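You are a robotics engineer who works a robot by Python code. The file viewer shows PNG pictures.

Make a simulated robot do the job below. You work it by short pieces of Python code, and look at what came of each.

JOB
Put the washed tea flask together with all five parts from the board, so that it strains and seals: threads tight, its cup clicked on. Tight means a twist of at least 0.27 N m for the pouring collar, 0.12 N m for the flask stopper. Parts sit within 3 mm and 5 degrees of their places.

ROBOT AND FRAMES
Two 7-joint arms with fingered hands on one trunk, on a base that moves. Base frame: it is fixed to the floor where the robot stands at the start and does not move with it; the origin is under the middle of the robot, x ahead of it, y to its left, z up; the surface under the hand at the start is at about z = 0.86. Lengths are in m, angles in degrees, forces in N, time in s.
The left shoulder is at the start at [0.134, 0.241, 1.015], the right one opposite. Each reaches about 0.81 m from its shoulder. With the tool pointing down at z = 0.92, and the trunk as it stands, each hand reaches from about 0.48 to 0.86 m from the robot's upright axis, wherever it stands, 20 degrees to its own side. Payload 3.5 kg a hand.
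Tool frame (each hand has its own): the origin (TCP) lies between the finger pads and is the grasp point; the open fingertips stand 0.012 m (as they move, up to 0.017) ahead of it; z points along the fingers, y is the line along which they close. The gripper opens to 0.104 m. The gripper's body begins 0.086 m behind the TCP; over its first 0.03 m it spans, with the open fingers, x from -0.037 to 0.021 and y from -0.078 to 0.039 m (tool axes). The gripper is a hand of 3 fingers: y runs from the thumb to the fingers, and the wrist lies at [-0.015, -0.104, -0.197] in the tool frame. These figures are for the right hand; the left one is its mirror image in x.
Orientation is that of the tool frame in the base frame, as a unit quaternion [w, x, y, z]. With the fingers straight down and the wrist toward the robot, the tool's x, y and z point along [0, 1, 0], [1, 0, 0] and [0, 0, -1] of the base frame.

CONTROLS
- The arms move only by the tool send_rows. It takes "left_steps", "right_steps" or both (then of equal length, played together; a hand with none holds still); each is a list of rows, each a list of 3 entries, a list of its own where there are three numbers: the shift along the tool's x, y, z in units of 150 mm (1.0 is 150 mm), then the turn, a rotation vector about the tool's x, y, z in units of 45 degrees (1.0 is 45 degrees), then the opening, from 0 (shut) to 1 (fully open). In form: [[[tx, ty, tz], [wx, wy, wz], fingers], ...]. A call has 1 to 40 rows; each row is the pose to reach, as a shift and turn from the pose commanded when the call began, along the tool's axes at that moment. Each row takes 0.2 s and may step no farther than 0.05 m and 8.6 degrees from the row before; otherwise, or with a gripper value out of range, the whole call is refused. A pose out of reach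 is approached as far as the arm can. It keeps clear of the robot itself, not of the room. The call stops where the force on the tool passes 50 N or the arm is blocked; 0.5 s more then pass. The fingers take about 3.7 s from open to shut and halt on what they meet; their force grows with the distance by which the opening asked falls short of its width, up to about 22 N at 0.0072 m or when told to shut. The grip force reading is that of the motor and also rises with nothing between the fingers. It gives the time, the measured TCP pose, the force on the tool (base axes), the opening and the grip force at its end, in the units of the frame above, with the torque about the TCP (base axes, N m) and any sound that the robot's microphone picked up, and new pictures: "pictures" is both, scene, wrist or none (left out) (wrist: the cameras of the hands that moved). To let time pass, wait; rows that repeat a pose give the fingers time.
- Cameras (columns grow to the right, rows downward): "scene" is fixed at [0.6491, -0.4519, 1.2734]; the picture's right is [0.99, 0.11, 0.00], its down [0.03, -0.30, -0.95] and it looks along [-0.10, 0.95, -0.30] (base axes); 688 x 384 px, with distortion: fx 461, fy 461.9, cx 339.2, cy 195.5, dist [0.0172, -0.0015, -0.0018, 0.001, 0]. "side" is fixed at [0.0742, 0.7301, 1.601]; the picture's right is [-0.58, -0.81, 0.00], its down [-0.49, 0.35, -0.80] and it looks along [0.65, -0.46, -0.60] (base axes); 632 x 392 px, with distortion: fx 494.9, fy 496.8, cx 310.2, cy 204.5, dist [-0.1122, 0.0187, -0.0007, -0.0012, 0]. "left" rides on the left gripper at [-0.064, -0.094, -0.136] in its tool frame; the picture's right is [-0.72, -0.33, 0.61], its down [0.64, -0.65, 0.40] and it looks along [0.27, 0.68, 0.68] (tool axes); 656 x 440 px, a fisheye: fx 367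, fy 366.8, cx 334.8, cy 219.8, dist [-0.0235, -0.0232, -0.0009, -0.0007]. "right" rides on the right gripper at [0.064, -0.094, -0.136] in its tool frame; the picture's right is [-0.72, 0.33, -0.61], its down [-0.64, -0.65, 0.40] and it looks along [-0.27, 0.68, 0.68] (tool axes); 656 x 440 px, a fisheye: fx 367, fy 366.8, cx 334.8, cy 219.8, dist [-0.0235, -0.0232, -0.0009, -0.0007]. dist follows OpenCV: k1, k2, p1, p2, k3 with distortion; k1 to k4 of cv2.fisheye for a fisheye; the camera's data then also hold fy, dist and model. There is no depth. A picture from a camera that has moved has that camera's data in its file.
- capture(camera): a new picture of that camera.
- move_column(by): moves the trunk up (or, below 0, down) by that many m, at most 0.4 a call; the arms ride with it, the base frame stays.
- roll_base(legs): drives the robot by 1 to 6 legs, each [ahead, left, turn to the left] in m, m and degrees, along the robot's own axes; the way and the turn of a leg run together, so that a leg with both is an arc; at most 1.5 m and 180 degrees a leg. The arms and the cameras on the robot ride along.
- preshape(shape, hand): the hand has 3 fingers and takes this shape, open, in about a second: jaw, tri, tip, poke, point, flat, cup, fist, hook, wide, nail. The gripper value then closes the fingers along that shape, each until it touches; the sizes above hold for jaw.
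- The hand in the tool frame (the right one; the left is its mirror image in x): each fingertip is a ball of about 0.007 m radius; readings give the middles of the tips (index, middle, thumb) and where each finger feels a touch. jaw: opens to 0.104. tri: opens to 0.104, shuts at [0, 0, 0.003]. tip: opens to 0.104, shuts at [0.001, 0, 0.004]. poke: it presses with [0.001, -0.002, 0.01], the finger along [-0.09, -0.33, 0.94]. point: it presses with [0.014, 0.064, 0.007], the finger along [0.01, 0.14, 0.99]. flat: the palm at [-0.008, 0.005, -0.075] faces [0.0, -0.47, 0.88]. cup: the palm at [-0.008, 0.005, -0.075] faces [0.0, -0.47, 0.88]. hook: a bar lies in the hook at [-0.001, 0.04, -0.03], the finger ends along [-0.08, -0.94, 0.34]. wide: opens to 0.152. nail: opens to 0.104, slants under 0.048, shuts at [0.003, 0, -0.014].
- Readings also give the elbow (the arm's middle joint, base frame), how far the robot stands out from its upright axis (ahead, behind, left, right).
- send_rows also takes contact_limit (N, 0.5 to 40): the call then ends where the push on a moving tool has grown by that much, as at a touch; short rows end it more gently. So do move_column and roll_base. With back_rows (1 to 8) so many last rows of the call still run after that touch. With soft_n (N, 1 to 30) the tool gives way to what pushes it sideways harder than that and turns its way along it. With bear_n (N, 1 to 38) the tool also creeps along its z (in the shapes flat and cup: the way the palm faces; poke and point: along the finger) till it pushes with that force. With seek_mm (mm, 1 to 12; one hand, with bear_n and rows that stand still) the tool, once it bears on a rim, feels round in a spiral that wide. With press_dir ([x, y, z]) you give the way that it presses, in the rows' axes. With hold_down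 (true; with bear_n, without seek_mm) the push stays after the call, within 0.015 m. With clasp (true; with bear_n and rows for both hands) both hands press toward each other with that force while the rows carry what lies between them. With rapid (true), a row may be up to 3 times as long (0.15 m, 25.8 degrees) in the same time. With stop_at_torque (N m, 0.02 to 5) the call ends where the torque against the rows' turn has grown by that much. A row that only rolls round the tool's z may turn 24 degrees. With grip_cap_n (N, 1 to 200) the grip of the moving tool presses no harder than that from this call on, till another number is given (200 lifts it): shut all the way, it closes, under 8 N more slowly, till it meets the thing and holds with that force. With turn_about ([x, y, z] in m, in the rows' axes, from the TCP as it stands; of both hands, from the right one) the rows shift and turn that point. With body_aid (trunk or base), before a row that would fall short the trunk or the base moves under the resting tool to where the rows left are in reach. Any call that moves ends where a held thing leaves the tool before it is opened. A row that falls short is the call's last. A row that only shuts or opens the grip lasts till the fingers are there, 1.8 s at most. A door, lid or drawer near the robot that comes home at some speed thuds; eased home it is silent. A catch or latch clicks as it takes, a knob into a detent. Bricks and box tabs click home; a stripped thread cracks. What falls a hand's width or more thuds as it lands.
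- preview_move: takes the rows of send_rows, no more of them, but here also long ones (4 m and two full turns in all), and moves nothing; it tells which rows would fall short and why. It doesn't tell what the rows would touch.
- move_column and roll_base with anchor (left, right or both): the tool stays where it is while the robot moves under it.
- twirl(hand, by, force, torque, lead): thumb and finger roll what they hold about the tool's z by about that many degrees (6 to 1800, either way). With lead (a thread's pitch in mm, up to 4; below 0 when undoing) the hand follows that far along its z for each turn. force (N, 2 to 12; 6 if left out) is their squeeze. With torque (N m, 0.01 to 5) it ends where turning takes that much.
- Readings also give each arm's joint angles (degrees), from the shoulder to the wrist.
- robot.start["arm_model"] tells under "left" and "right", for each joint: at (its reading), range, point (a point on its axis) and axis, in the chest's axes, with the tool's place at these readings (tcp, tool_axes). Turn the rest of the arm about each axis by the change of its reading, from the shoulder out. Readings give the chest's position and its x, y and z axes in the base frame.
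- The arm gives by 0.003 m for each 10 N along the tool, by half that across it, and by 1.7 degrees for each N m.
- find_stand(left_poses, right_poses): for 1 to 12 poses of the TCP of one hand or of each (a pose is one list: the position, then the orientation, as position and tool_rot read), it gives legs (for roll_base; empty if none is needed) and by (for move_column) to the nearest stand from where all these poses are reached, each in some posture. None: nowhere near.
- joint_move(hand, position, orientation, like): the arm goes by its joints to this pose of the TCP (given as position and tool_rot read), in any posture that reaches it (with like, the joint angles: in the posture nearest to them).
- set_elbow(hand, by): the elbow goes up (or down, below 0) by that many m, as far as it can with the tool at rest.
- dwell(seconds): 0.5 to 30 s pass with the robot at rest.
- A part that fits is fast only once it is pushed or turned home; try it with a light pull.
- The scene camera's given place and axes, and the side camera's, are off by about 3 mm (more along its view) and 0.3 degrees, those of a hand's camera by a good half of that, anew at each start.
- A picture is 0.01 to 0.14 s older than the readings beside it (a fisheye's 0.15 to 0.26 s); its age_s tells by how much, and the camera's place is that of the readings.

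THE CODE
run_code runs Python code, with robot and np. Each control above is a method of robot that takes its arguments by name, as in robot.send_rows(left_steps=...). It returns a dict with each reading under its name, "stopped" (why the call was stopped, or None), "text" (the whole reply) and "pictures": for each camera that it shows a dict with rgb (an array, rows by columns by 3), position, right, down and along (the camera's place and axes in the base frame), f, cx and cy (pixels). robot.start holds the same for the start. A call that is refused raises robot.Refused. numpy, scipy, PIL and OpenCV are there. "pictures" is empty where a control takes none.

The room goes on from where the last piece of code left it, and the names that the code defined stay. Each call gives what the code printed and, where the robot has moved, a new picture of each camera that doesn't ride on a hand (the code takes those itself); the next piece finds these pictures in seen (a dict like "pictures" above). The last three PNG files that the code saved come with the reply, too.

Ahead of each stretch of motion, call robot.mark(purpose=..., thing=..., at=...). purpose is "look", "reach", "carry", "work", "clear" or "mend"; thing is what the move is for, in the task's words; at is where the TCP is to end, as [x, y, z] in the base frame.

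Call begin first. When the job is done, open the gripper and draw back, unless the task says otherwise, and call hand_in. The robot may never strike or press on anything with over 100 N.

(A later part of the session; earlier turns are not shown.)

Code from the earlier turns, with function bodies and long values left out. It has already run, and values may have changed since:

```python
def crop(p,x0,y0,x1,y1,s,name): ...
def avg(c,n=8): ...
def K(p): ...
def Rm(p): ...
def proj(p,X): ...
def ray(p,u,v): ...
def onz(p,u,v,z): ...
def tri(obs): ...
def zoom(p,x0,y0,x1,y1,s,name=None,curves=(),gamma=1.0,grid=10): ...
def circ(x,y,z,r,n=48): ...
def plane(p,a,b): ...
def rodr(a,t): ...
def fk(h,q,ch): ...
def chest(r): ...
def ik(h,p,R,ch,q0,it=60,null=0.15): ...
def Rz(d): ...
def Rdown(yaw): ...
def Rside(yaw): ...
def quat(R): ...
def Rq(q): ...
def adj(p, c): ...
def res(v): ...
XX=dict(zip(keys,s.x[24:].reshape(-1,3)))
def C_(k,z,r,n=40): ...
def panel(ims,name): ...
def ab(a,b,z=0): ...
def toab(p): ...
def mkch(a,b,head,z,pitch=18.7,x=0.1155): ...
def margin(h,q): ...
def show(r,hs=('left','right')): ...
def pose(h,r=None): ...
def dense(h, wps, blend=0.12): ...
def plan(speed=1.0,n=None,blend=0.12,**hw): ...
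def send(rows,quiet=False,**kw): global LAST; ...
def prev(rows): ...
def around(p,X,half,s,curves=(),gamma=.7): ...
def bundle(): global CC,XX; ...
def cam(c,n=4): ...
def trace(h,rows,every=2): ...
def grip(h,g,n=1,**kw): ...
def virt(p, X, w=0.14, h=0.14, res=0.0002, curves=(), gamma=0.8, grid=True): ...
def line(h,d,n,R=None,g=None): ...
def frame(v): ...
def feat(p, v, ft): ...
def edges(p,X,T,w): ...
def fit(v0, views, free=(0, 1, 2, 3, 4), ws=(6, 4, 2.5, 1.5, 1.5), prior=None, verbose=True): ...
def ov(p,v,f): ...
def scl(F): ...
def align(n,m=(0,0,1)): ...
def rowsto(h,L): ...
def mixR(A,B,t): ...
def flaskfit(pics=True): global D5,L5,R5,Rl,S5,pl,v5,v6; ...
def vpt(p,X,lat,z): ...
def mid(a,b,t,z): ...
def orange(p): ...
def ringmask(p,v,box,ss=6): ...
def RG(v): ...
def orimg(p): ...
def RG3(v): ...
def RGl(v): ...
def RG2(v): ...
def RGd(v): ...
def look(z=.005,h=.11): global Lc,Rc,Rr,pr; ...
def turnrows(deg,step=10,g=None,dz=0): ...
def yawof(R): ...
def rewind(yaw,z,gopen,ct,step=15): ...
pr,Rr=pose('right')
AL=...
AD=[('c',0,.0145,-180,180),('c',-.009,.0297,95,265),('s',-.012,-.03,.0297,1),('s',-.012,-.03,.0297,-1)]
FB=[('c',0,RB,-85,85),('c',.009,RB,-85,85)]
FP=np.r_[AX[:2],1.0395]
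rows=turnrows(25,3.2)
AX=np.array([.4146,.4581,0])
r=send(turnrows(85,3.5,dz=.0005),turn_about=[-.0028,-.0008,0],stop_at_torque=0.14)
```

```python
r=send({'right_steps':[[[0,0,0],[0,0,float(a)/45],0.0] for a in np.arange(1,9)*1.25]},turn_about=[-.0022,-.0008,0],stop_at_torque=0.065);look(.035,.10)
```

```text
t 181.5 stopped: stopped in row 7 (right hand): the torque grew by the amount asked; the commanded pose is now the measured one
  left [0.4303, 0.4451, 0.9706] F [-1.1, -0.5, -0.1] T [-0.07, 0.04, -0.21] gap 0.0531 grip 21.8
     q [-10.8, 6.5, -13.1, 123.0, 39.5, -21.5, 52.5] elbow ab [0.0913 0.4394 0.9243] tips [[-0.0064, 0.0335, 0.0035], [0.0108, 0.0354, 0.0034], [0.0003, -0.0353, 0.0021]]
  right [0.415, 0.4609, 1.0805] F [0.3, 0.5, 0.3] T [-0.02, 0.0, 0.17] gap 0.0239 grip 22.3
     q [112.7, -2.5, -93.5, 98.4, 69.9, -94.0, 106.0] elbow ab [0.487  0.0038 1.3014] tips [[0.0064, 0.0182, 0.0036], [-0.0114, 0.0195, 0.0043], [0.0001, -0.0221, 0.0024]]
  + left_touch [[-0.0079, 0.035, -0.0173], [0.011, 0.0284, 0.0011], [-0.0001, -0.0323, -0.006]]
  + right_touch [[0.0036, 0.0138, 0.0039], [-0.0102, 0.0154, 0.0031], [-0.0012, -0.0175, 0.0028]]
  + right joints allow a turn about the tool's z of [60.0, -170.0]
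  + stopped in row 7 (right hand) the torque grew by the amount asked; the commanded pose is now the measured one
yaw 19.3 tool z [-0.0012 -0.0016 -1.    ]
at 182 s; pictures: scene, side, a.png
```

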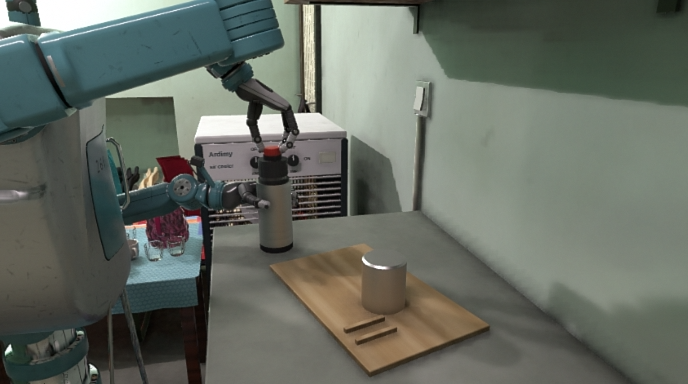

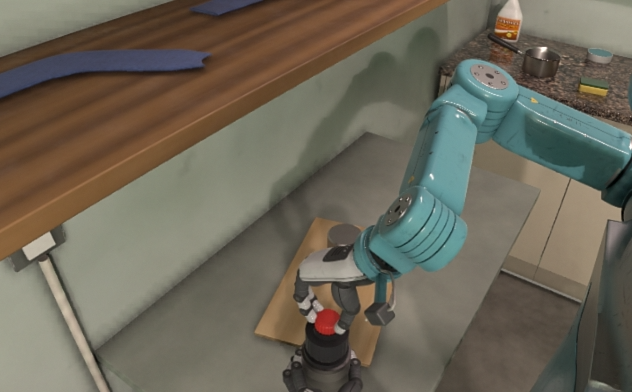

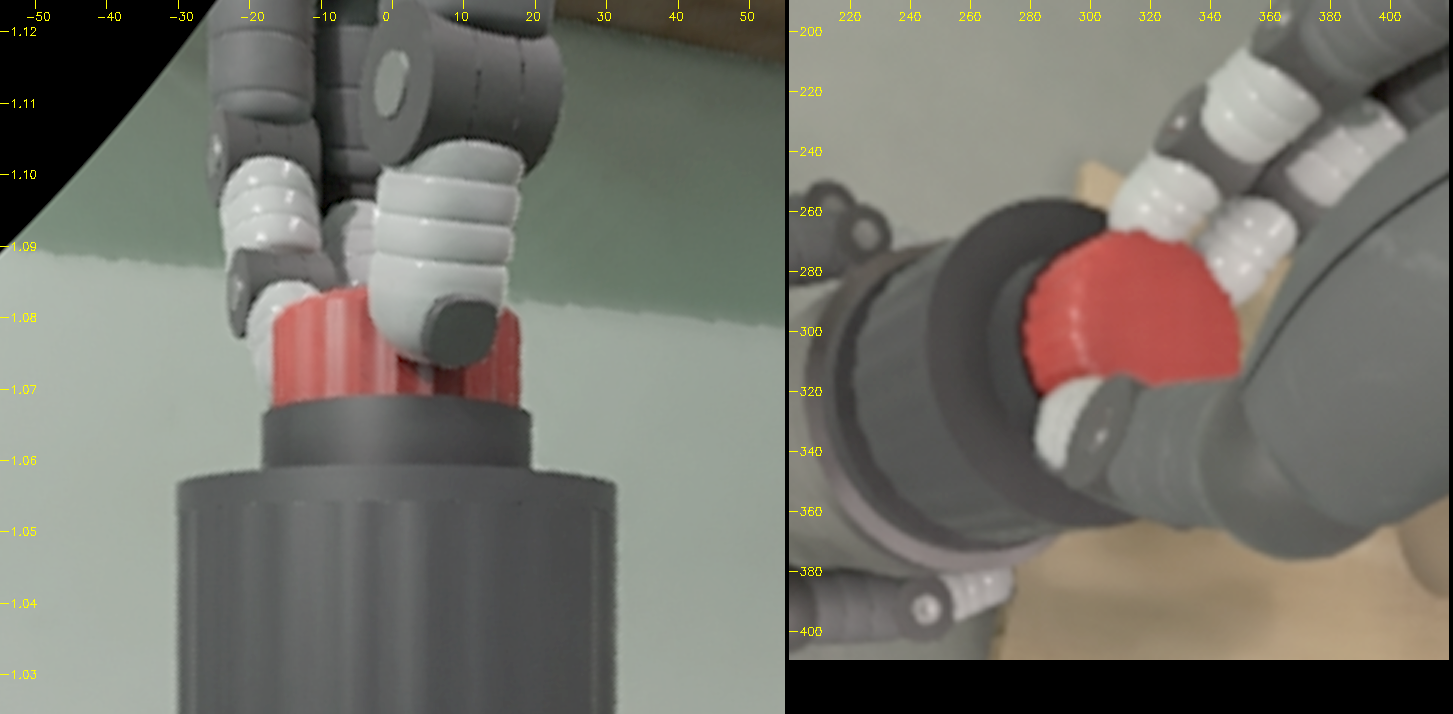

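```python
robot.mark(purpose='clear',thing='flask stopper',at=(pr+[0,0,.03]).tolist())
r=grip('right',.45,quiet=True)
Rk=Rdown(55);pr,Rr=pose('right')
gu=np.r_[XX['cup'][:2],.936]-Rk@np.array([-.0025,-.0005,0])
robot.mark(purpose='reach',thing='cup',at=gu.tolist())
rows=plan(right=[(pr+[0,0,.03],Rdown(22),.52),(mid(pr,gu,.25,1.115),Rdown(32),.68),(mid(pr,gu,.95,1.02),Rk,.86),(mid(pr,gu,1,.985),Rk,.86),(gu,Rk,.84)],speed=.7)
r=send(rows)
Lc,Rc,Dc,Sc=cam('left'),cam('right'),cam('side'),cam('scene');pr,Rr=pose('right')
CU=[('c',-.002,.035,-150,-85),('s',-.006,-.075,.036,-1),('c',-.083,.036,-70,40)]
vu=fit([*XX['cup'][:2],.953,0,0],[(Rc,CU)],free=(0,1));print(Rr.T@(vu[:3]-pr),Rr.T@(XX['cup']-pr))
panel([virt(Lc,FP+[0,0,-.005],w=.11,h=.13,res=.00017,gamma=.7),zoom(Rc,200,190,420,410,4,gamma=.7,grid=20,curves=ov(Rc,vu,CU))],'a.png')
va=fit([*AX[:2],1.0675,0,0],[(Lc,AL),(Dc,AD[1:])],free=(0,1,2,4),ws=(6,4,2,1.5));vb=fit([.416,.459,.862,0,0],[(Sc,FB)],free=(0,1),ws=(8,6,4,4))
Lpre=Lc
```

```text
t 188.3 stopped: None
  left [0.4303, 0.4453, 0.9703] F [0.4, 0.2, -1.7] T [-0.05, 0.0, -0.03] gap 0.0531 grip 21.8
     q [-11.0, 6.3, -13.2, 122.8, 39.3, -21.1, 52.3] elbow ab [0.0911 0.4368 0.9234] tips [[-0.0064, 0.0335, 0.0035], [0.0108, 0.0354, 0.0034], [0.0003, -0.0353, 0.0021]]
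  right [0.6478, 0.2347, 0.9366] F [-0.4, 0.4, -0.2] T [-0.01, 0.01, -0.04] gap 0.0882 grip 0.2
     q [91.4, 53.2, -99.4, 99.2, 69.6, -42.1, 24.9] elbow ab [ 0.4263 -0.2655  1.1994] tips [[0.0063, 0.051, 0.004], [-0.011, 0.0505, 0.0039], [-0.0003, -0.0518, 0.0026]]
  + left_touch [[-0.0077, 0.0343, -0.0167], [0.0105, 0.0298, 0.0009], [-0.0003, -0.0319, -0.0057]]
  + right joints allow a turn about the tool's z of [170.0, -100.0]
fit [0.6518 0.2313 0.953  0.     0.    ] tilt 0.0 deg med res [0.12]
[-0.0052 -0.0004 -0.0164] [-0.0039 -0.0015 -0.0154]
fit [ 0.414   0.4579  1.0678  0.     -0.0105] tilt 0.6 deg med res [0.3, 0.16]
fit [0.4147 0.4597 0.862  0.     0.    ] tilt 0.0 deg med res [0.64]
at 188 s; pictures: scene, side, a.png
```

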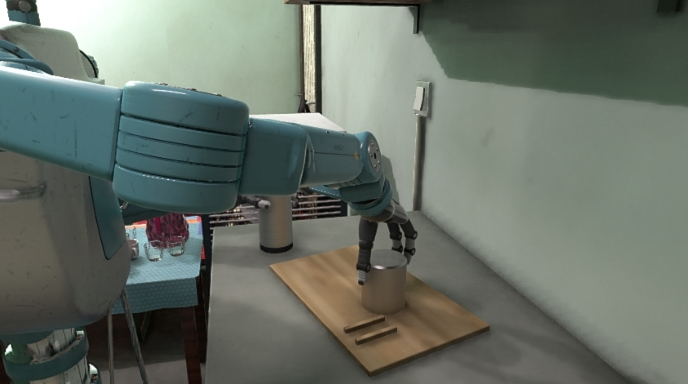

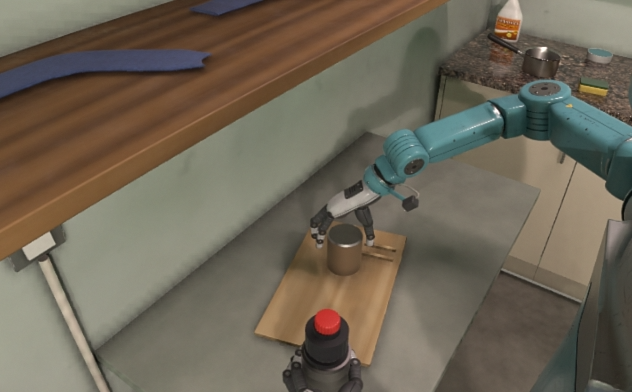

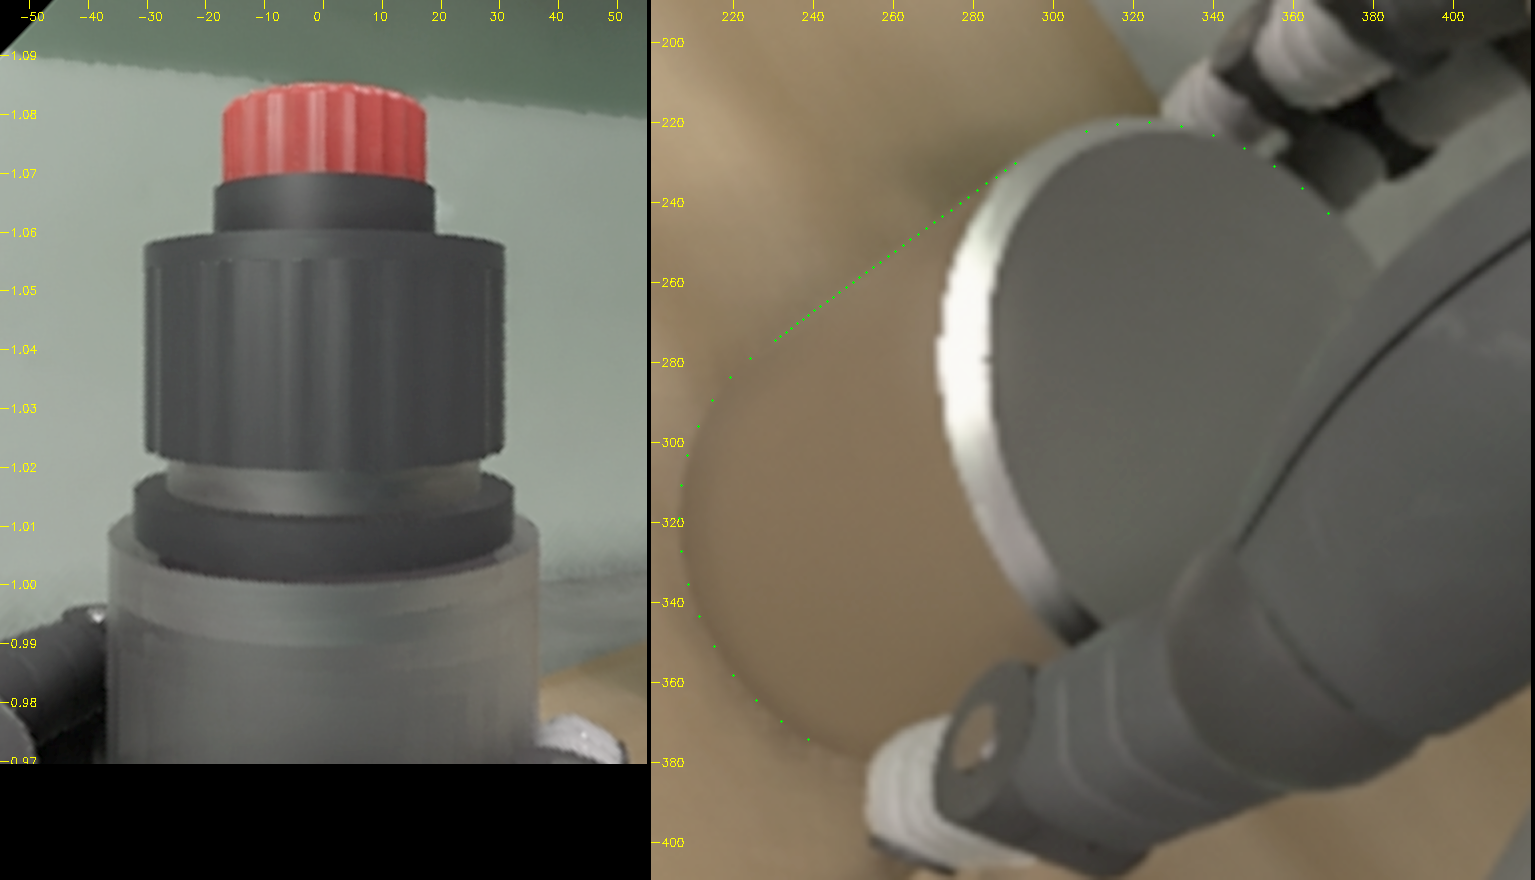

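```python
d=[-.0022/.15,-.0003/.15,0]
r=send({'right_steps':[[d,[0,0,0],.79],[d,[0,0,0],0.0]]})
pr,Rr=pose('right');AX=np.array([.4142,.4579,0]);FP=np.r_[AX[:2],1.0395]
Rt=Rdown(60);ct=np.array([-.0025,-.0005,0]);hb=pr[2]-.870;hov=np.r_[AX[:2],1.091+hb]-Rt@ct;print(hb)
rows=plan(right=[(pr+[0,0,.04],None,0),(ab(.585,.13,1.12),Rt,0),(ab(.555,.21,1.172),Rt,0),(mid(pr,hov,.98,1.172),Rt,0),(hov,Rt,0)],speed=.6)
trace('right',rows,2);prev(rows)
```

```text
t 190.4 stopped: None
  left [0.4303, 0.4454, 0.9703] F [-0.2, 0.1, -1.4] T [-0.02, -0.03, -0.01] gap 0.0531 grip 22.0
     q [-11.0, 6.3, -13.2, 122.8, 39.3, -21.1, 52.3] elbow ab [0.0911 0.4368 0.9234] tips [[-0.0064, 0.0335, 0.0035], [0.0108, 0.0354, 0.0034], [0.0003, -0.0353, 0.0021]]
  right [0.6496, 0.2319, 0.9358] F [-0.2, 0.8, 0.1] T [0.0, -0.02, 0.03] gap 0.0605 grip 21.9
     q [91.3, 53.4, -99.4, 99.1, 70.0, -42.0, 24.4] elbow ab [ 0.4244 -0.2686  1.1964] tips [[0.0061, 0.039, 0.0035], [-0.012, 0.0394, 0.004], [-0.0001, -0.0408, 0.0033]]
  + left_touch [[-0.0083, 0.0361, -0.0172], [0.0111, 0.0292, 0.0009], [0.0001, -0.0321, -0.0066]]
  + right_touch [[0.0048, 0.0353, 0.0036], [-0.0109, 0.0351, 0.0037], [-0.0015, -0.0347, 0.0028]]
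  + right joints allow a turn about the tool's z of [170.0, -100.0]
0.06579999999999997
0 [0.6898 0.0006 0.9386] [ 90.  54. -97.  99.  70. -43.  24.] 0.000 el [ 0.4229 -0.2695  1.1948] wr [ 0.6131 -0.0729  1.1354]
2 [0.6898 0.0006 0.9577] [ 90.  54. -93. 100.  71. -47.  23.] 0.000 el [ 0.4207 -0.272   1.1958] wr [ 0.6131 -0.0729  1.1545]
4 [0.6807 0.0117 0.9882] [ 91.  55. -89. 104.  72. -52.  24.] 0.000 el [ 0.4207 -0.2726  1.2019] wr [ 0.6046 -0.0623  1.1851]
6 [0.6592 0.0383 1.0178] [ 93.  53. -86. 109.  71. -58.  29.] 0.000 el [ 0.426  -0.2674  1.2083] wr [ 0.5846 -0.0369  1.2148]
8 [0.6378 0.0648 1.0474] [ 95.  51. -83. 113.  71. -64.  34.] 0.000 el [ 0.4346 -0.2579  1.2167] wr [ 0.5645 -0.0115  1.2444]
10 [0.6163 0.0913 1.0769] [ 97.  47. -80. 116.  73. -69.  38.] 0.000 el [ 0.4456 -0.2439  1.2279] wr [0.5445 0.0139 1.2741]
12 [0.5948 0.1179 1.1065] [100.  43. -78. 118.  75. -74.  43.] 0.000 el [ 0.4574 -0.2255  1.2425] wr [0.5244 0.0393 1.3037]
14 [0.5776 0.1496 1.1328] [104.  37. -76. 117.  77. -78.  47.] 0.000 el [ 0.471  -0.1978  1.2596] wr [0.5079 0.0705 1.33  ]
16 [0.5641 0.1858 1.1563] [107.  30. -75. 114.  78. -81.  52.] 0.000 el [ 0.4825 -0.1628  1.2788] wr [0.4944 0.1067 1.3535]
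18 [0.5532 0.2248 1.172 ] [110.  22. -76. 110.  78. -82.  55.] 0.000 el [ 0.4895 -0.1242  1.2954] wr [0.4835 0.1457 1.3692]
20 [0.548  0.2678 1.172 ] [111.  14. -77. 104.  77. -82.  57.] 0.000 el [ 0.4933 -0.0828  1.3028] wr [0.4783 0.1886 1.3692]
22 [0.5443 0.2911 1.1657] [111.  10. -78. 101.  76. -81.  59.] 0.000 el [ 0.4937 -0.0609  1.3035] wr [0.4746 0.212  1.363 ]
24 [0.5426 0.2947 1.1568] [111.  10. -79. 102.  75. -80.  60.] 0.000 el [ 0.4946 -0.0583  1.3002] wr [0.4729 0.2155 1.354 ]
25 rows; every row is in reach
right fingertips at the last pose, as now bent (base frame): [[0.427, 0.497, 1.153], [0.442, 0.488, 1.153], [0.392, 0.426, 1.154]]
at 190 s; pictures: scene, side
```

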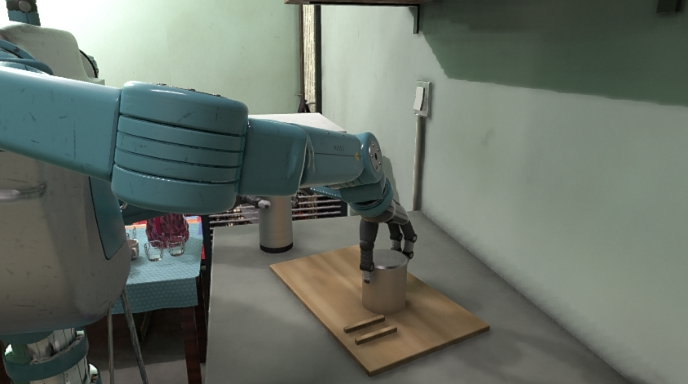

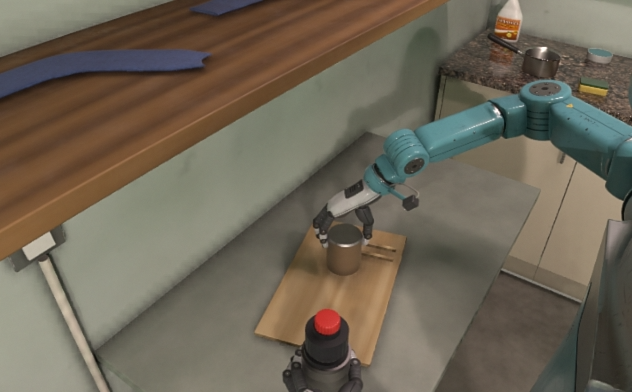

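```python
robot.mark(purpose='carry',thing='cup',at=[*hov[:2],1.08])
r=send(rows)
Lc,Rc,Dc,Sc=cam('left'),cam('right'),cam('side'),cam('scene',6);pr,Rr=pose('right')
panel([virt(Lc,FP+[0,0,.05],w=.12,h=.15,res=.00017,gamma=.7),zoom(Rc,150,190,400,440,3,gamma=.7,grid=20)],'a.png')
panel([virt(Sc,FP+[0,0,.05],w=.12,h=.2,res=.0002,gamma=.7),virt(Dc,FP+[0,0,.05],w=.12,h=.25,res=.00025,gamma=.7)],'b.png')
```

```text
t 195.8 stopped: None
  left [0.4302, 0.4452, 0.9707] F [-0.5, 1.3, -0.2] T [0.01, -0.06, 0.01] gap 0.053 grip 21.9
     q [-11.0, 6.2, -13.1, 123.0, 39.2, -21.2, 52.3] elbow ab [0.091  0.4375 0.9277] tips [[-0.0064, 0.0335, 0.0035], [0.0108, 0.0354, 0.0034], [0.0003, -0.0353, 0.0021]]
  right [0.4129, 0.4612, 1.1573] F [-0.3, -0.3, -0.5] T [-0.01, -0.03, 0.05] gap 0.0602 grip 21.9
     q [119.3, 10.4, -88.1, 101.4, 81.1, -72.0, 61.7] elbow ab [ 0.4847 -0.0632  1.3377] tips [[0.0061, 0.039, 0.0035], [-0.012, 0.0394, 0.004], [-0.0001, -0.0408, 0.0033]]
  + left_touch [[-0.0075, 0.0358, -0.0167], [0.0108, 0.0284, 0.0014], [-0.0002, -0.0317, -0.006]]
  + right_touch [[0.005, 0.034, 0.0039], [-0.0106, 0.0351, 0.0042], [-0.0011, -0.0353, 0.0035]]
  + right joints allow a turn about the tool's z of [100.0, -120.0]
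at 196 s; pictures: scene, side, a.png, b.png
```

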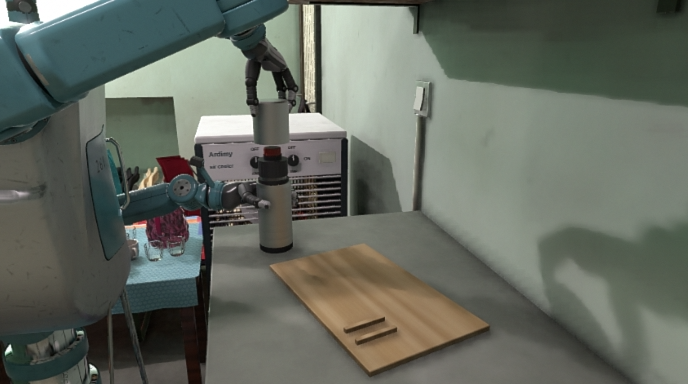

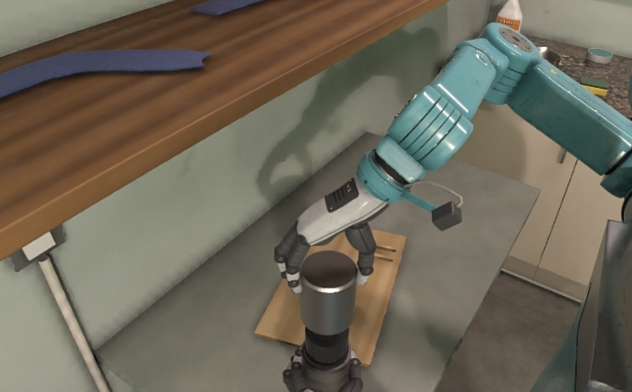

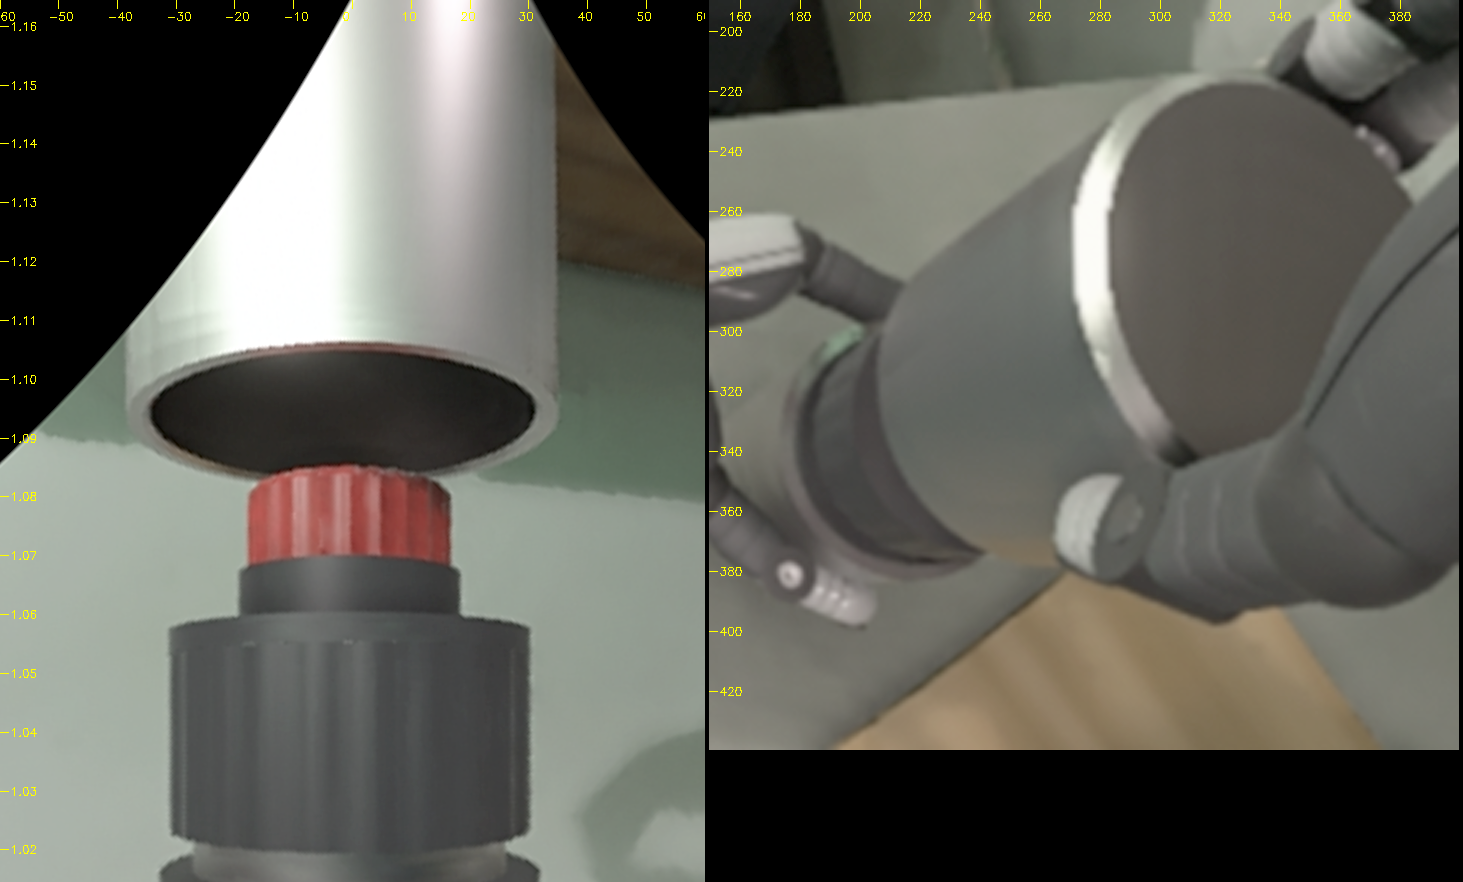

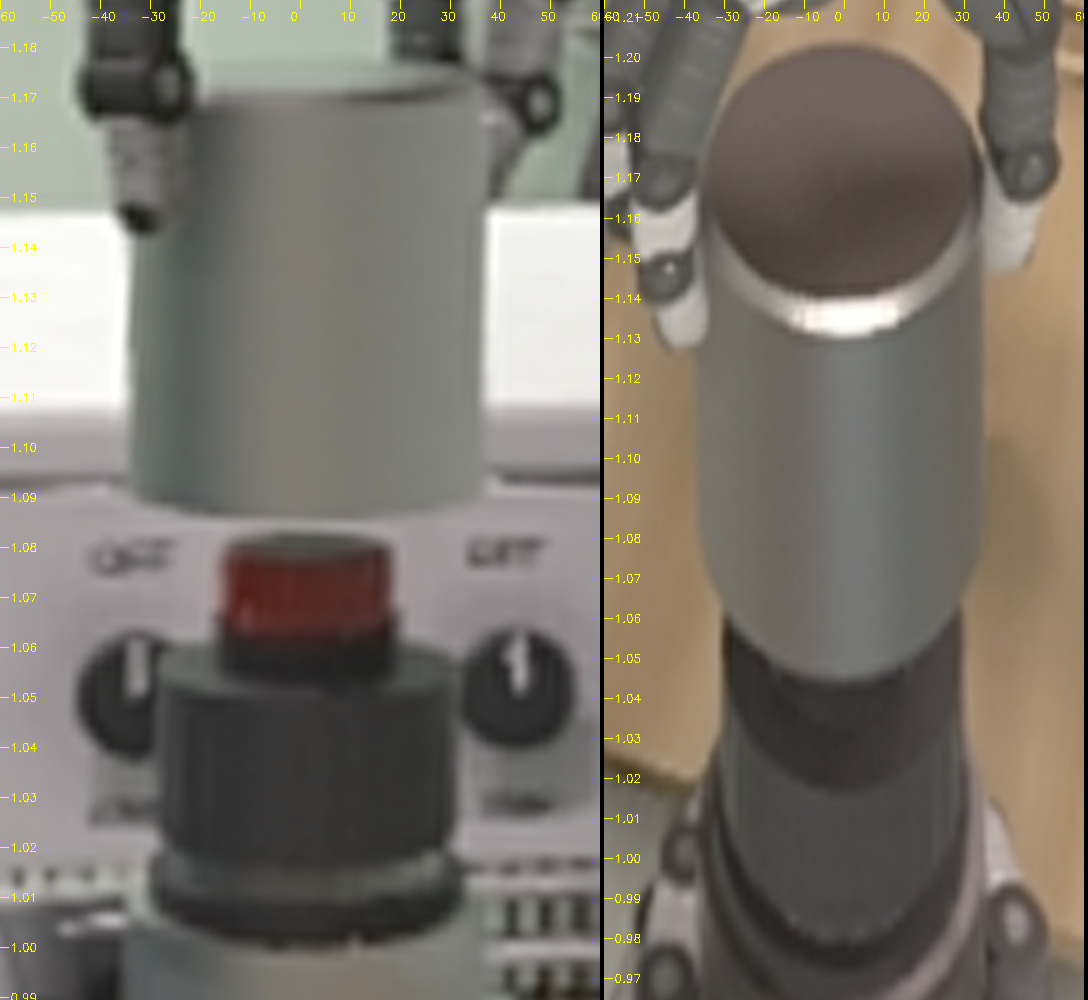

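```python
t=pr+[.0001,-.0014,0]
r=send(rowsto('right',[(t-[0,0,d],None,0) for d in list(np.arange(.004,.07,.005))+[.072]]),contact_limit=4)
Sc=cam('scene',6);Lc=cam('left');pr,Rr=pose('right')
panel([virt(Lc,FP+[0,0,.0],w=.11,h=.12,res=.00014,gamma=.7),virt(Sc,FP+[0,0,.0],w=.11,h=.14,res=.00016,gamma=.7)],'a.png')
```

```text
t 199.3 stopped: None
  left [0.4303, 0.4452, 0.9707] F [0.0, -0.3, 0.8] T [-0.01, -0.05, 0.01] gap 0.0531 grip 21.9
     q [-11.0, 6.2, -13.1, 123.0, 39.2, -21.3, 52.3] elbow ab [0.091  0.4375 0.9277] tips [[-0.0064, 0.0335, 0.0035], [0.0108, 0.0354, 0.0034], [0.0003, -0.0353, 0.0021]]
  right [0.4122, 0.4587, 1.0845] F [1.3, -0.3, -0.2] T [0.0, 0.03, -0.03] gap 0.0598 grip 22.5
     q [112.2, 10.7, -93.7, 106.6, 70.5, -68.4, 68.1] elbow ab [ 0.4934 -0.0623  1.3003] tips [[0.0061, 0.039, 0.0035], [-0.0108, 0.0396, 0.004], [-0.0001, -0.0408, 0.0033]]
  + left_touch [[-0.0067, 0.035, -0.017], [0.0116, 0.029, 0.0008], [-0.0002, -0.0324, -0.0054]]
  + right_touch [[0.0043, 0.0347, 0.004], [-0.0105, 0.034, 0.0036], [-0.0009, -0.035, 0.0029]]
  + right joints allow a turn about the tool's z of [100.0, -130.0]
at 199 s; pictures: scene, side, a.png
```

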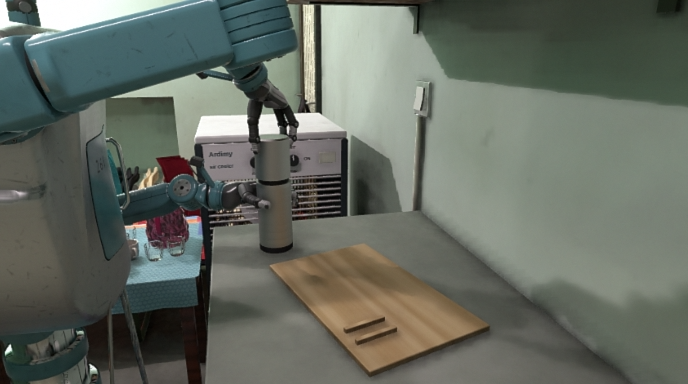

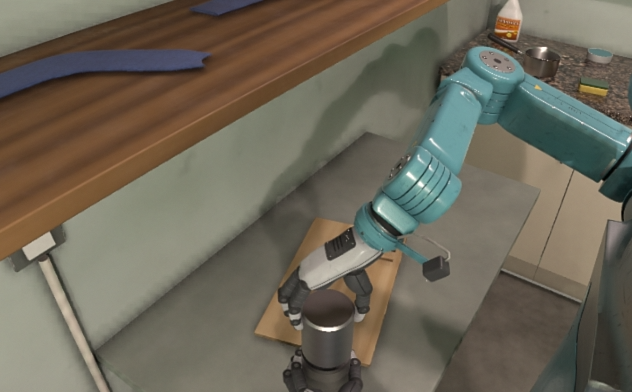

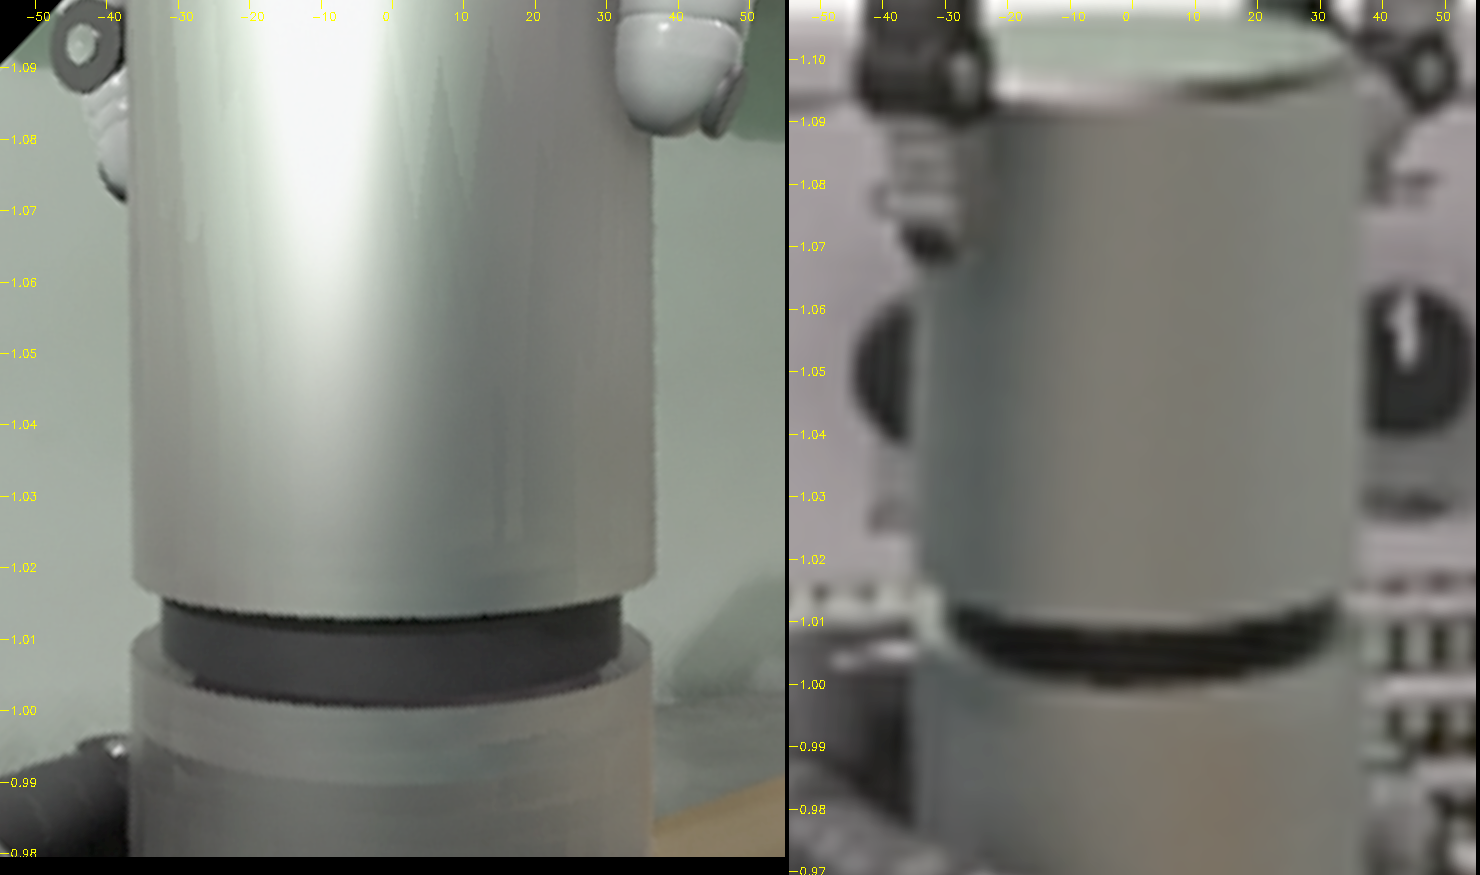

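```python
robot.mark(purpose='work',thing='cup',at=(pr-[0,0,.012]).tolist())
r=send(rowsto('right',[(pr+[0,.0002,-d],None,0) for d in np.arange(.002,.0201,.0015)]),contact_limit=22)
print(r['text'][-500:])
Sc=cam('scene',6);Lc=cam('left');pr,Rr=pose('right')
panel([virt(Lc,FP+[0,0,.0],w=.11,h=.12,res=.00014,gamma=.7),virt(Sc,FP+[0,0,.0],w=.11,h=.14,res=.00016,gamma=.7)],'a.png')
```

```text
t 202.1 stopped: None
  left [0.4298, 0.4451, 0.971] F [1.7, 2.3, 0.2] T [-0.1, -0.01, -0.04] gap 0.0528 grip 21.9
     q [-10.9, 6.2, -13.0, 123.0, 39.2, -21.4, 52.4] elbow ab [0.091  0.4375 0.9277] tips [[-0.0066, 0.0337, 0.0047], [0.0108, 0.0354, 0.0034], [0.0014, -0.0336, 0.0024]]
  right [0.4135, 0.46, 1.0749] F [0.5, -3.4, 16.9] T [-0.14, 0.04, -0.03] gap 0.0605 grip 22.2
     q [111.7, 10.5, -95.4, 106.8, 68.8, -66.9, 69.4] elbow ab [ 0.495  -0.0634  1.2947] tips [[0.0061, 0.0377, 0.0039], [-0.0106, 0.0383, 0.004], [-0.0009, -0.0417, 0.0025]]
  + left_touch [[-0.0072, 0.0361, -0.0184], [0.0119, 0.0299, 0.0007], [0.0007, -0.0318, -0.0056]]
  + right_touch [[0.0042, 0.0338, 0.0039], [-0.0111, 0.0342, 0.0029], [-0.0013, -0.0364, 0.0024]]
  + right joints allow a turn about the tool's z of [100.0, -130.0]
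  + heard snap
 [-0.0111, 0.0342, 0.0029], [-0.0013, -0.0364, 0.0024]]
right_joint angles: [111.7, 10.5, -95.4, 106.8, 68.8, -66.9, 69.4]
right_elbow: [0.4876, 0.1063, 1.2947]
right joints allow a turn about the tool's z of: [100.0, -130.0]
trunk travel left (down, up): [-0.316, 0.438]
robot x, y, heading: [0.0554, 0.1995, 24.8]
stands out: [0.504, 0.24, 0.322, 0.322]
chest position: [0.0914, 0.2172, 1.2211]
chest axes: [[0.9001, 0.4204, -0.114], [-0.4231, 0.9061, 0.0003], [0.1034, 0.0479, 0.9935]]
heard: snap
at 202 s; pictures: scene, side, a.png
```

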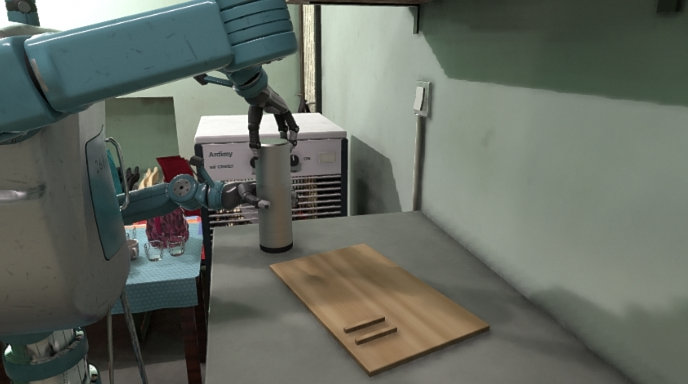

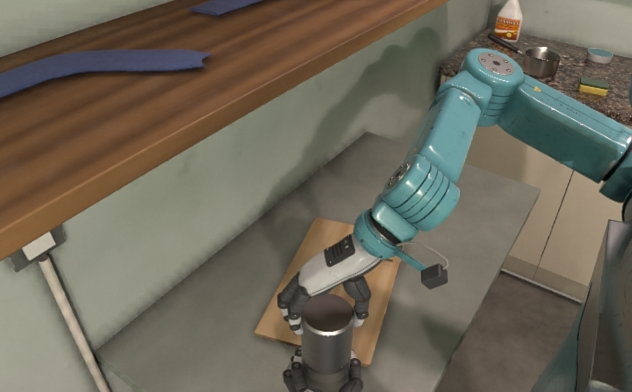

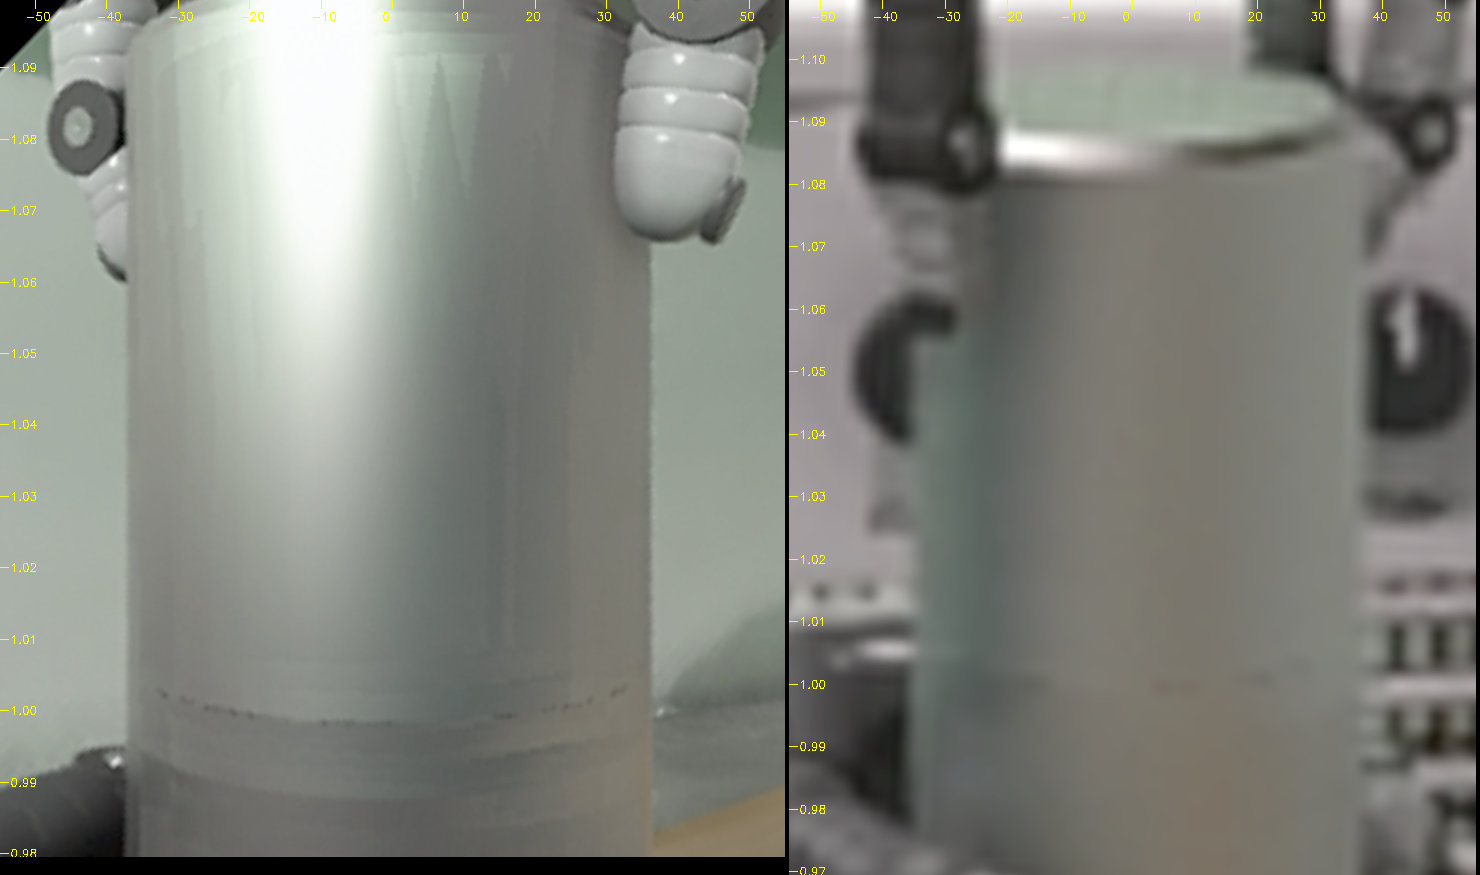

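```python
r=send(line('right',[0,0,.013],5))
Lc=cam('left');pr,Rr=pose('right')
panel([virt(Lc,FP+[0,0,.0],w=.11,h=.12,res=.00014,gamma=.7)],'a.png')
```

```text
t 203.3 stopped: None
  left [0.4298, 0.4451, 0.971] F [-1.6, 1.1, 1.6] T [-0.01, -0.02, -0.03] gap 0.0528 grip 22.0
     q [-11.1, 6.2, -13.1, 123.2, 39.2, -21.5, 52.4] elbow ab [0.0932 0.4367 0.9244] tips [[-0.0066, 0.0337, 0.0047], [0.0108, 0.0354, 0.0034], [0.0014, -0.0336, 0.0024]]
  right [0.4138, 0.4601, 1.0762] F [1.8, -0.6, -3.2] T [0.09, -0.05, 0.01] gap 0.0601 grip 22.3
     q [112.0, 10.6, -95.0, 106.8, 69.5, -67.3, 69.0] elbow ab [ 0.4963 -0.0654  1.2947] tips [[0.0065, 0.0387, 0.0033], [-0.0112, 0.0382, 0.0037], [-0.0006, -0.0406, 0.0029]]
  + left_touch [[-0.0067, 0.0362, -0.0181], [0.0116, 0.0288, 0.0009], [0.0006, -0.0324, -0.0066]]
  + right_touch [[0.0048, 0.0351, 0.004], [-0.0098, 0.0338, 0.0045], [-0.0003, -0.0365, 0.0026]]
  + right joints allow a turn about the tool's z of [100.0, -130.0]
at 203 s; pictures: scene, side, a.png
```

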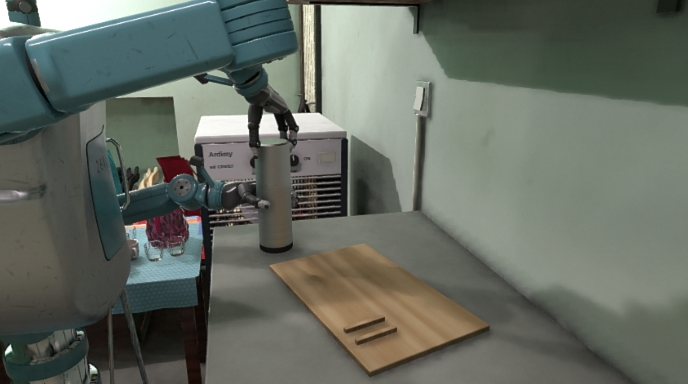

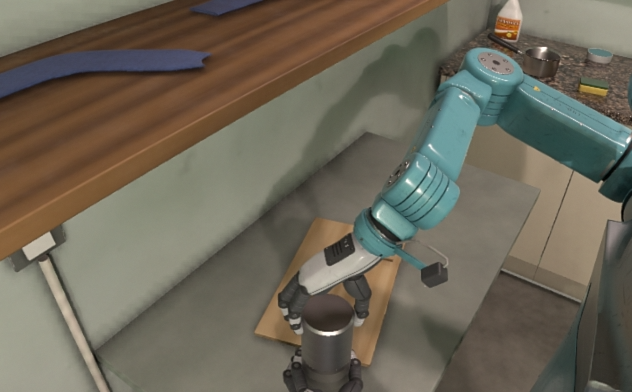

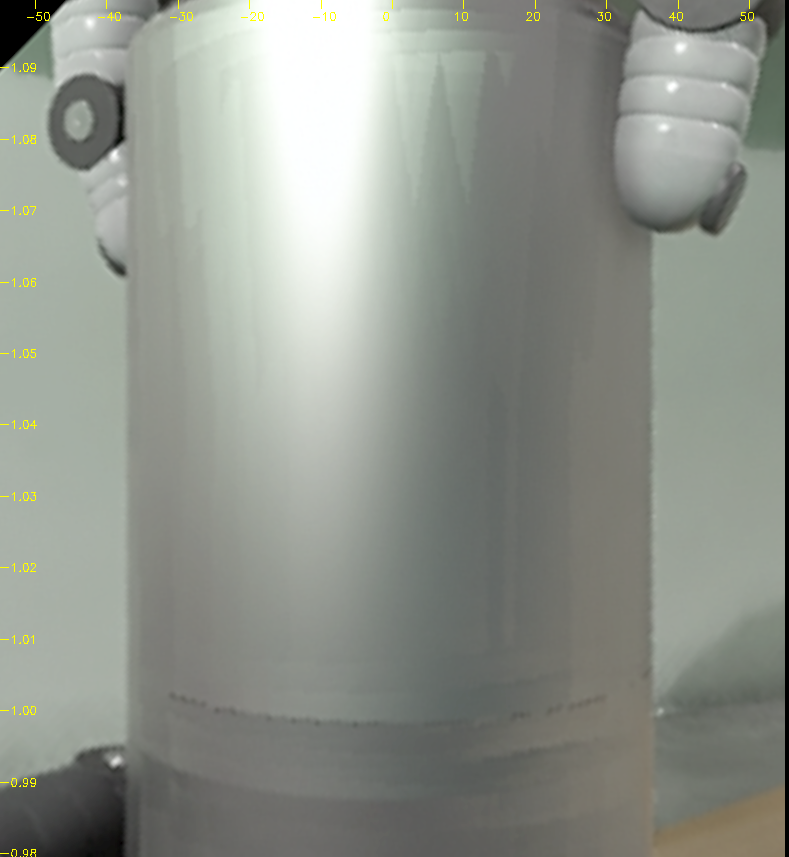

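```python
back=ab(.47,.05,1.16)
robot.mark(purpose='clear',thing='cup',at=back.tolist())
r=send({'right_steps':[[[0,0,.002/.15],[0,0,0],0.0],[[0,0,.002/.15],[0,0,0],.82]]},quiet=True)
pr,Rr=pose('right')
r=send(plan(right=[(pr+[0,0,.06],None,.95),(back,Rdown(50),1.0)],speed=.75))
pl,Rl=pose('left');off=Rz(8)@(np.r_[AX[:2],pl[2]]-pl);Rh=Rz(8)@Rl
H=np.array([.674,.607,pl[2]])-off
rows=plan(left=[(pl+[0,0,.015],None,0.0),(mid(pl,H,.15,pl[2]+.028),None,0.0),(mid(pl,H,.92,pl[2]+.025),Rh,0.0),(H+[0,0,.008],Rh,0.0)],speed=.6)
trace('left',rows,3);prev(rows)
```

```text
t 208.4 stopped: None
  left [0.4302, 0.4451, 0.9708] F [1.0, 0.5, -1.0] T [0.05, -0.08, 0.0] gap 0.0527 grip 21.7
     q [-11.0, 6.2, -13.2, 123.0, 39.2, -21.2, 52.3] elbow ab [0.0919 0.432  0.9214] tips [[-0.006, 0.0338, 0.0039], [0.0108, 0.0354, 0.0034], [-0.0002, -0.0342, 0.0021]]
  right [0.4259, 0.2042, 1.1587] F [-0.2, 0.2, 1.0] T [0.0, -0.02, 0.01] gap 0.0984 grip 0.1
     q [125.3, 59.5, -82.1, 143.8, 92.6, -79.2, 63.5] elbow ab [ 0.3781 -0.2934  1.3074] tips [[0.0055, 0.0546, 0.0045], [-0.0104, 0.0589, 0.0042], [0.0004, -0.0585, 0.0022]]
  + left_touch [[-0.007, 0.0359, -0.0176], [0.0119, 0.0287, 0.0014], [-0.0002, -0.0324, -0.0064]]
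  + right joints allow a turn about the tool's z of [0.0, -230.0]
0 [0.5546 0.275  0.9744] [-11.   6. -13. 123.  39. -22.  53.] 0.000 el [0.0911 0.4362 0.9253] wr [0.3638 0.3917 0.9702]
3 [0.5885 0.2813 0.9957] [ -3.   5. -11. 122.  36. -27.  58.] 0.000 el [0.1295 0.4327 0.9191] wr [0.3977 0.3979 0.9915]
6 [0.6538 0.2934 0.9981] [  8.   4. -11. 110.  35. -27.  61.] 0.000 el [0.191  0.4351 0.9201] wr [0.4592 0.4036 0.9939]
9 [0.7196 0.3055 0.9972] [ 19.   4. -12.  96.  35. -23.  62.] 0.000 el [0.2491 0.4393 0.933 ] wr [0.5208 0.4079 0.993 ]
12 [0.7854 0.3177 0.9964] [ 32.   4. -14.  79.  37. -17.  62.] 0.000 el [0.3067 0.4459 0.9592] wr [0.5826 0.412  0.9921]
15 [0.8411 0.328  0.9864] [ 46.   8. -27.  58.  50.  -4.  61.] 0.000 el [0.361  0.4657 1.0029] wr [0.6359 0.417  0.9822]
17 [0.8517 0.33   0.9788] [ 51.  11. -38.  51.  56.   2.  65.] 0.000 el [0.3765 0.4761 1.0214] wr [0.6465 0.419  0.9746]
18 rows; every row is in reach
left fingertips at the last pose, as now bent (base frame): [[0.713, 0.623, 0.984], [0.711, 0.625, 0.967], [0.675, 0.566, 0.978]]
at 208 s; pictures: scene, side
```

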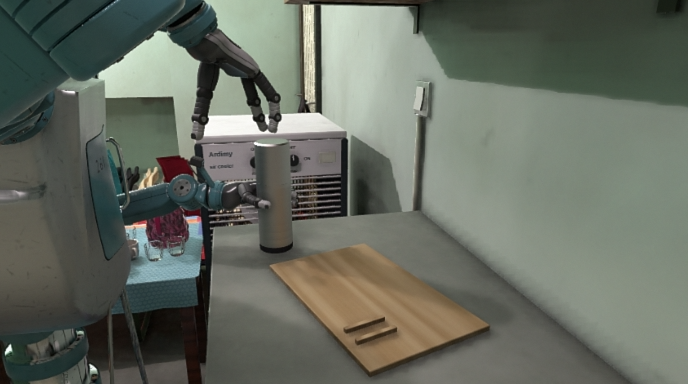

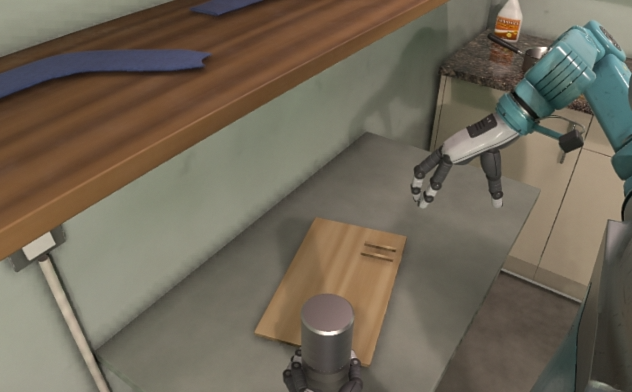

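```python
robot.mark(purpose='carry',thing='tea flask',at=H.tolist())
r=send(rows);pl,Rl=pose('left')
Lc,Sc,Dc,Rc=cam('left'),cam('scene',6),cam('side'),cam('right')
C=np.array([.674,.607,.98])
panel([virt(Lc,C+[0,0,.04],w=.12,h=.18,res=.00022),virt(Sc,C,w=.14,h=.28,res=.00034),virt(Rc,C,w=.14,h=.32,res=.0004)],'a.png')
```

```text
t 212.3 stopped: None
  left [0.6909, 0.5973, 0.9773] F [0.2, -0.5, -3.6] T [0.01, -0.07, 0.01] gap 0.0524 grip 22.1
     q [50.2, 10.7, -36.8, 51.6, 52.9, 1.7, 66.8] elbow ab [0.3743 0.4753 1.0162] tips [[-0.0055, 0.0325, 0.0042], [0.0127, 0.0339, 0.0032], [0.0013, -0.0345, 0.0017]]
  right [0.4273, 0.2042, 1.1597] F [0.5, 0.0, 0.4] T [0.01, -0.03, -0.01] gap 0.0984 grip 0.1
     q [125.3, 59.4, -82.1, 143.7, 92.6, -79.3, 63.5] elbow ab [ 0.3782 -0.2919  1.3098] tips [[0.0055, 0.0546, 0.0045], [-0.0104, 0.0589, 0.0042], [0.0004, -0.0585, 0.0022]]
  + left_touch [[-0.0073, 0.0355, -0.0166], [0.0117, 0.0288, 0.0013], [0.001, -0.0322, -0.0061]]
  + left joints allow a turn about the tool's z of [20.0, -90.0]
at 212 s; pictures: scene, side, a.png
```

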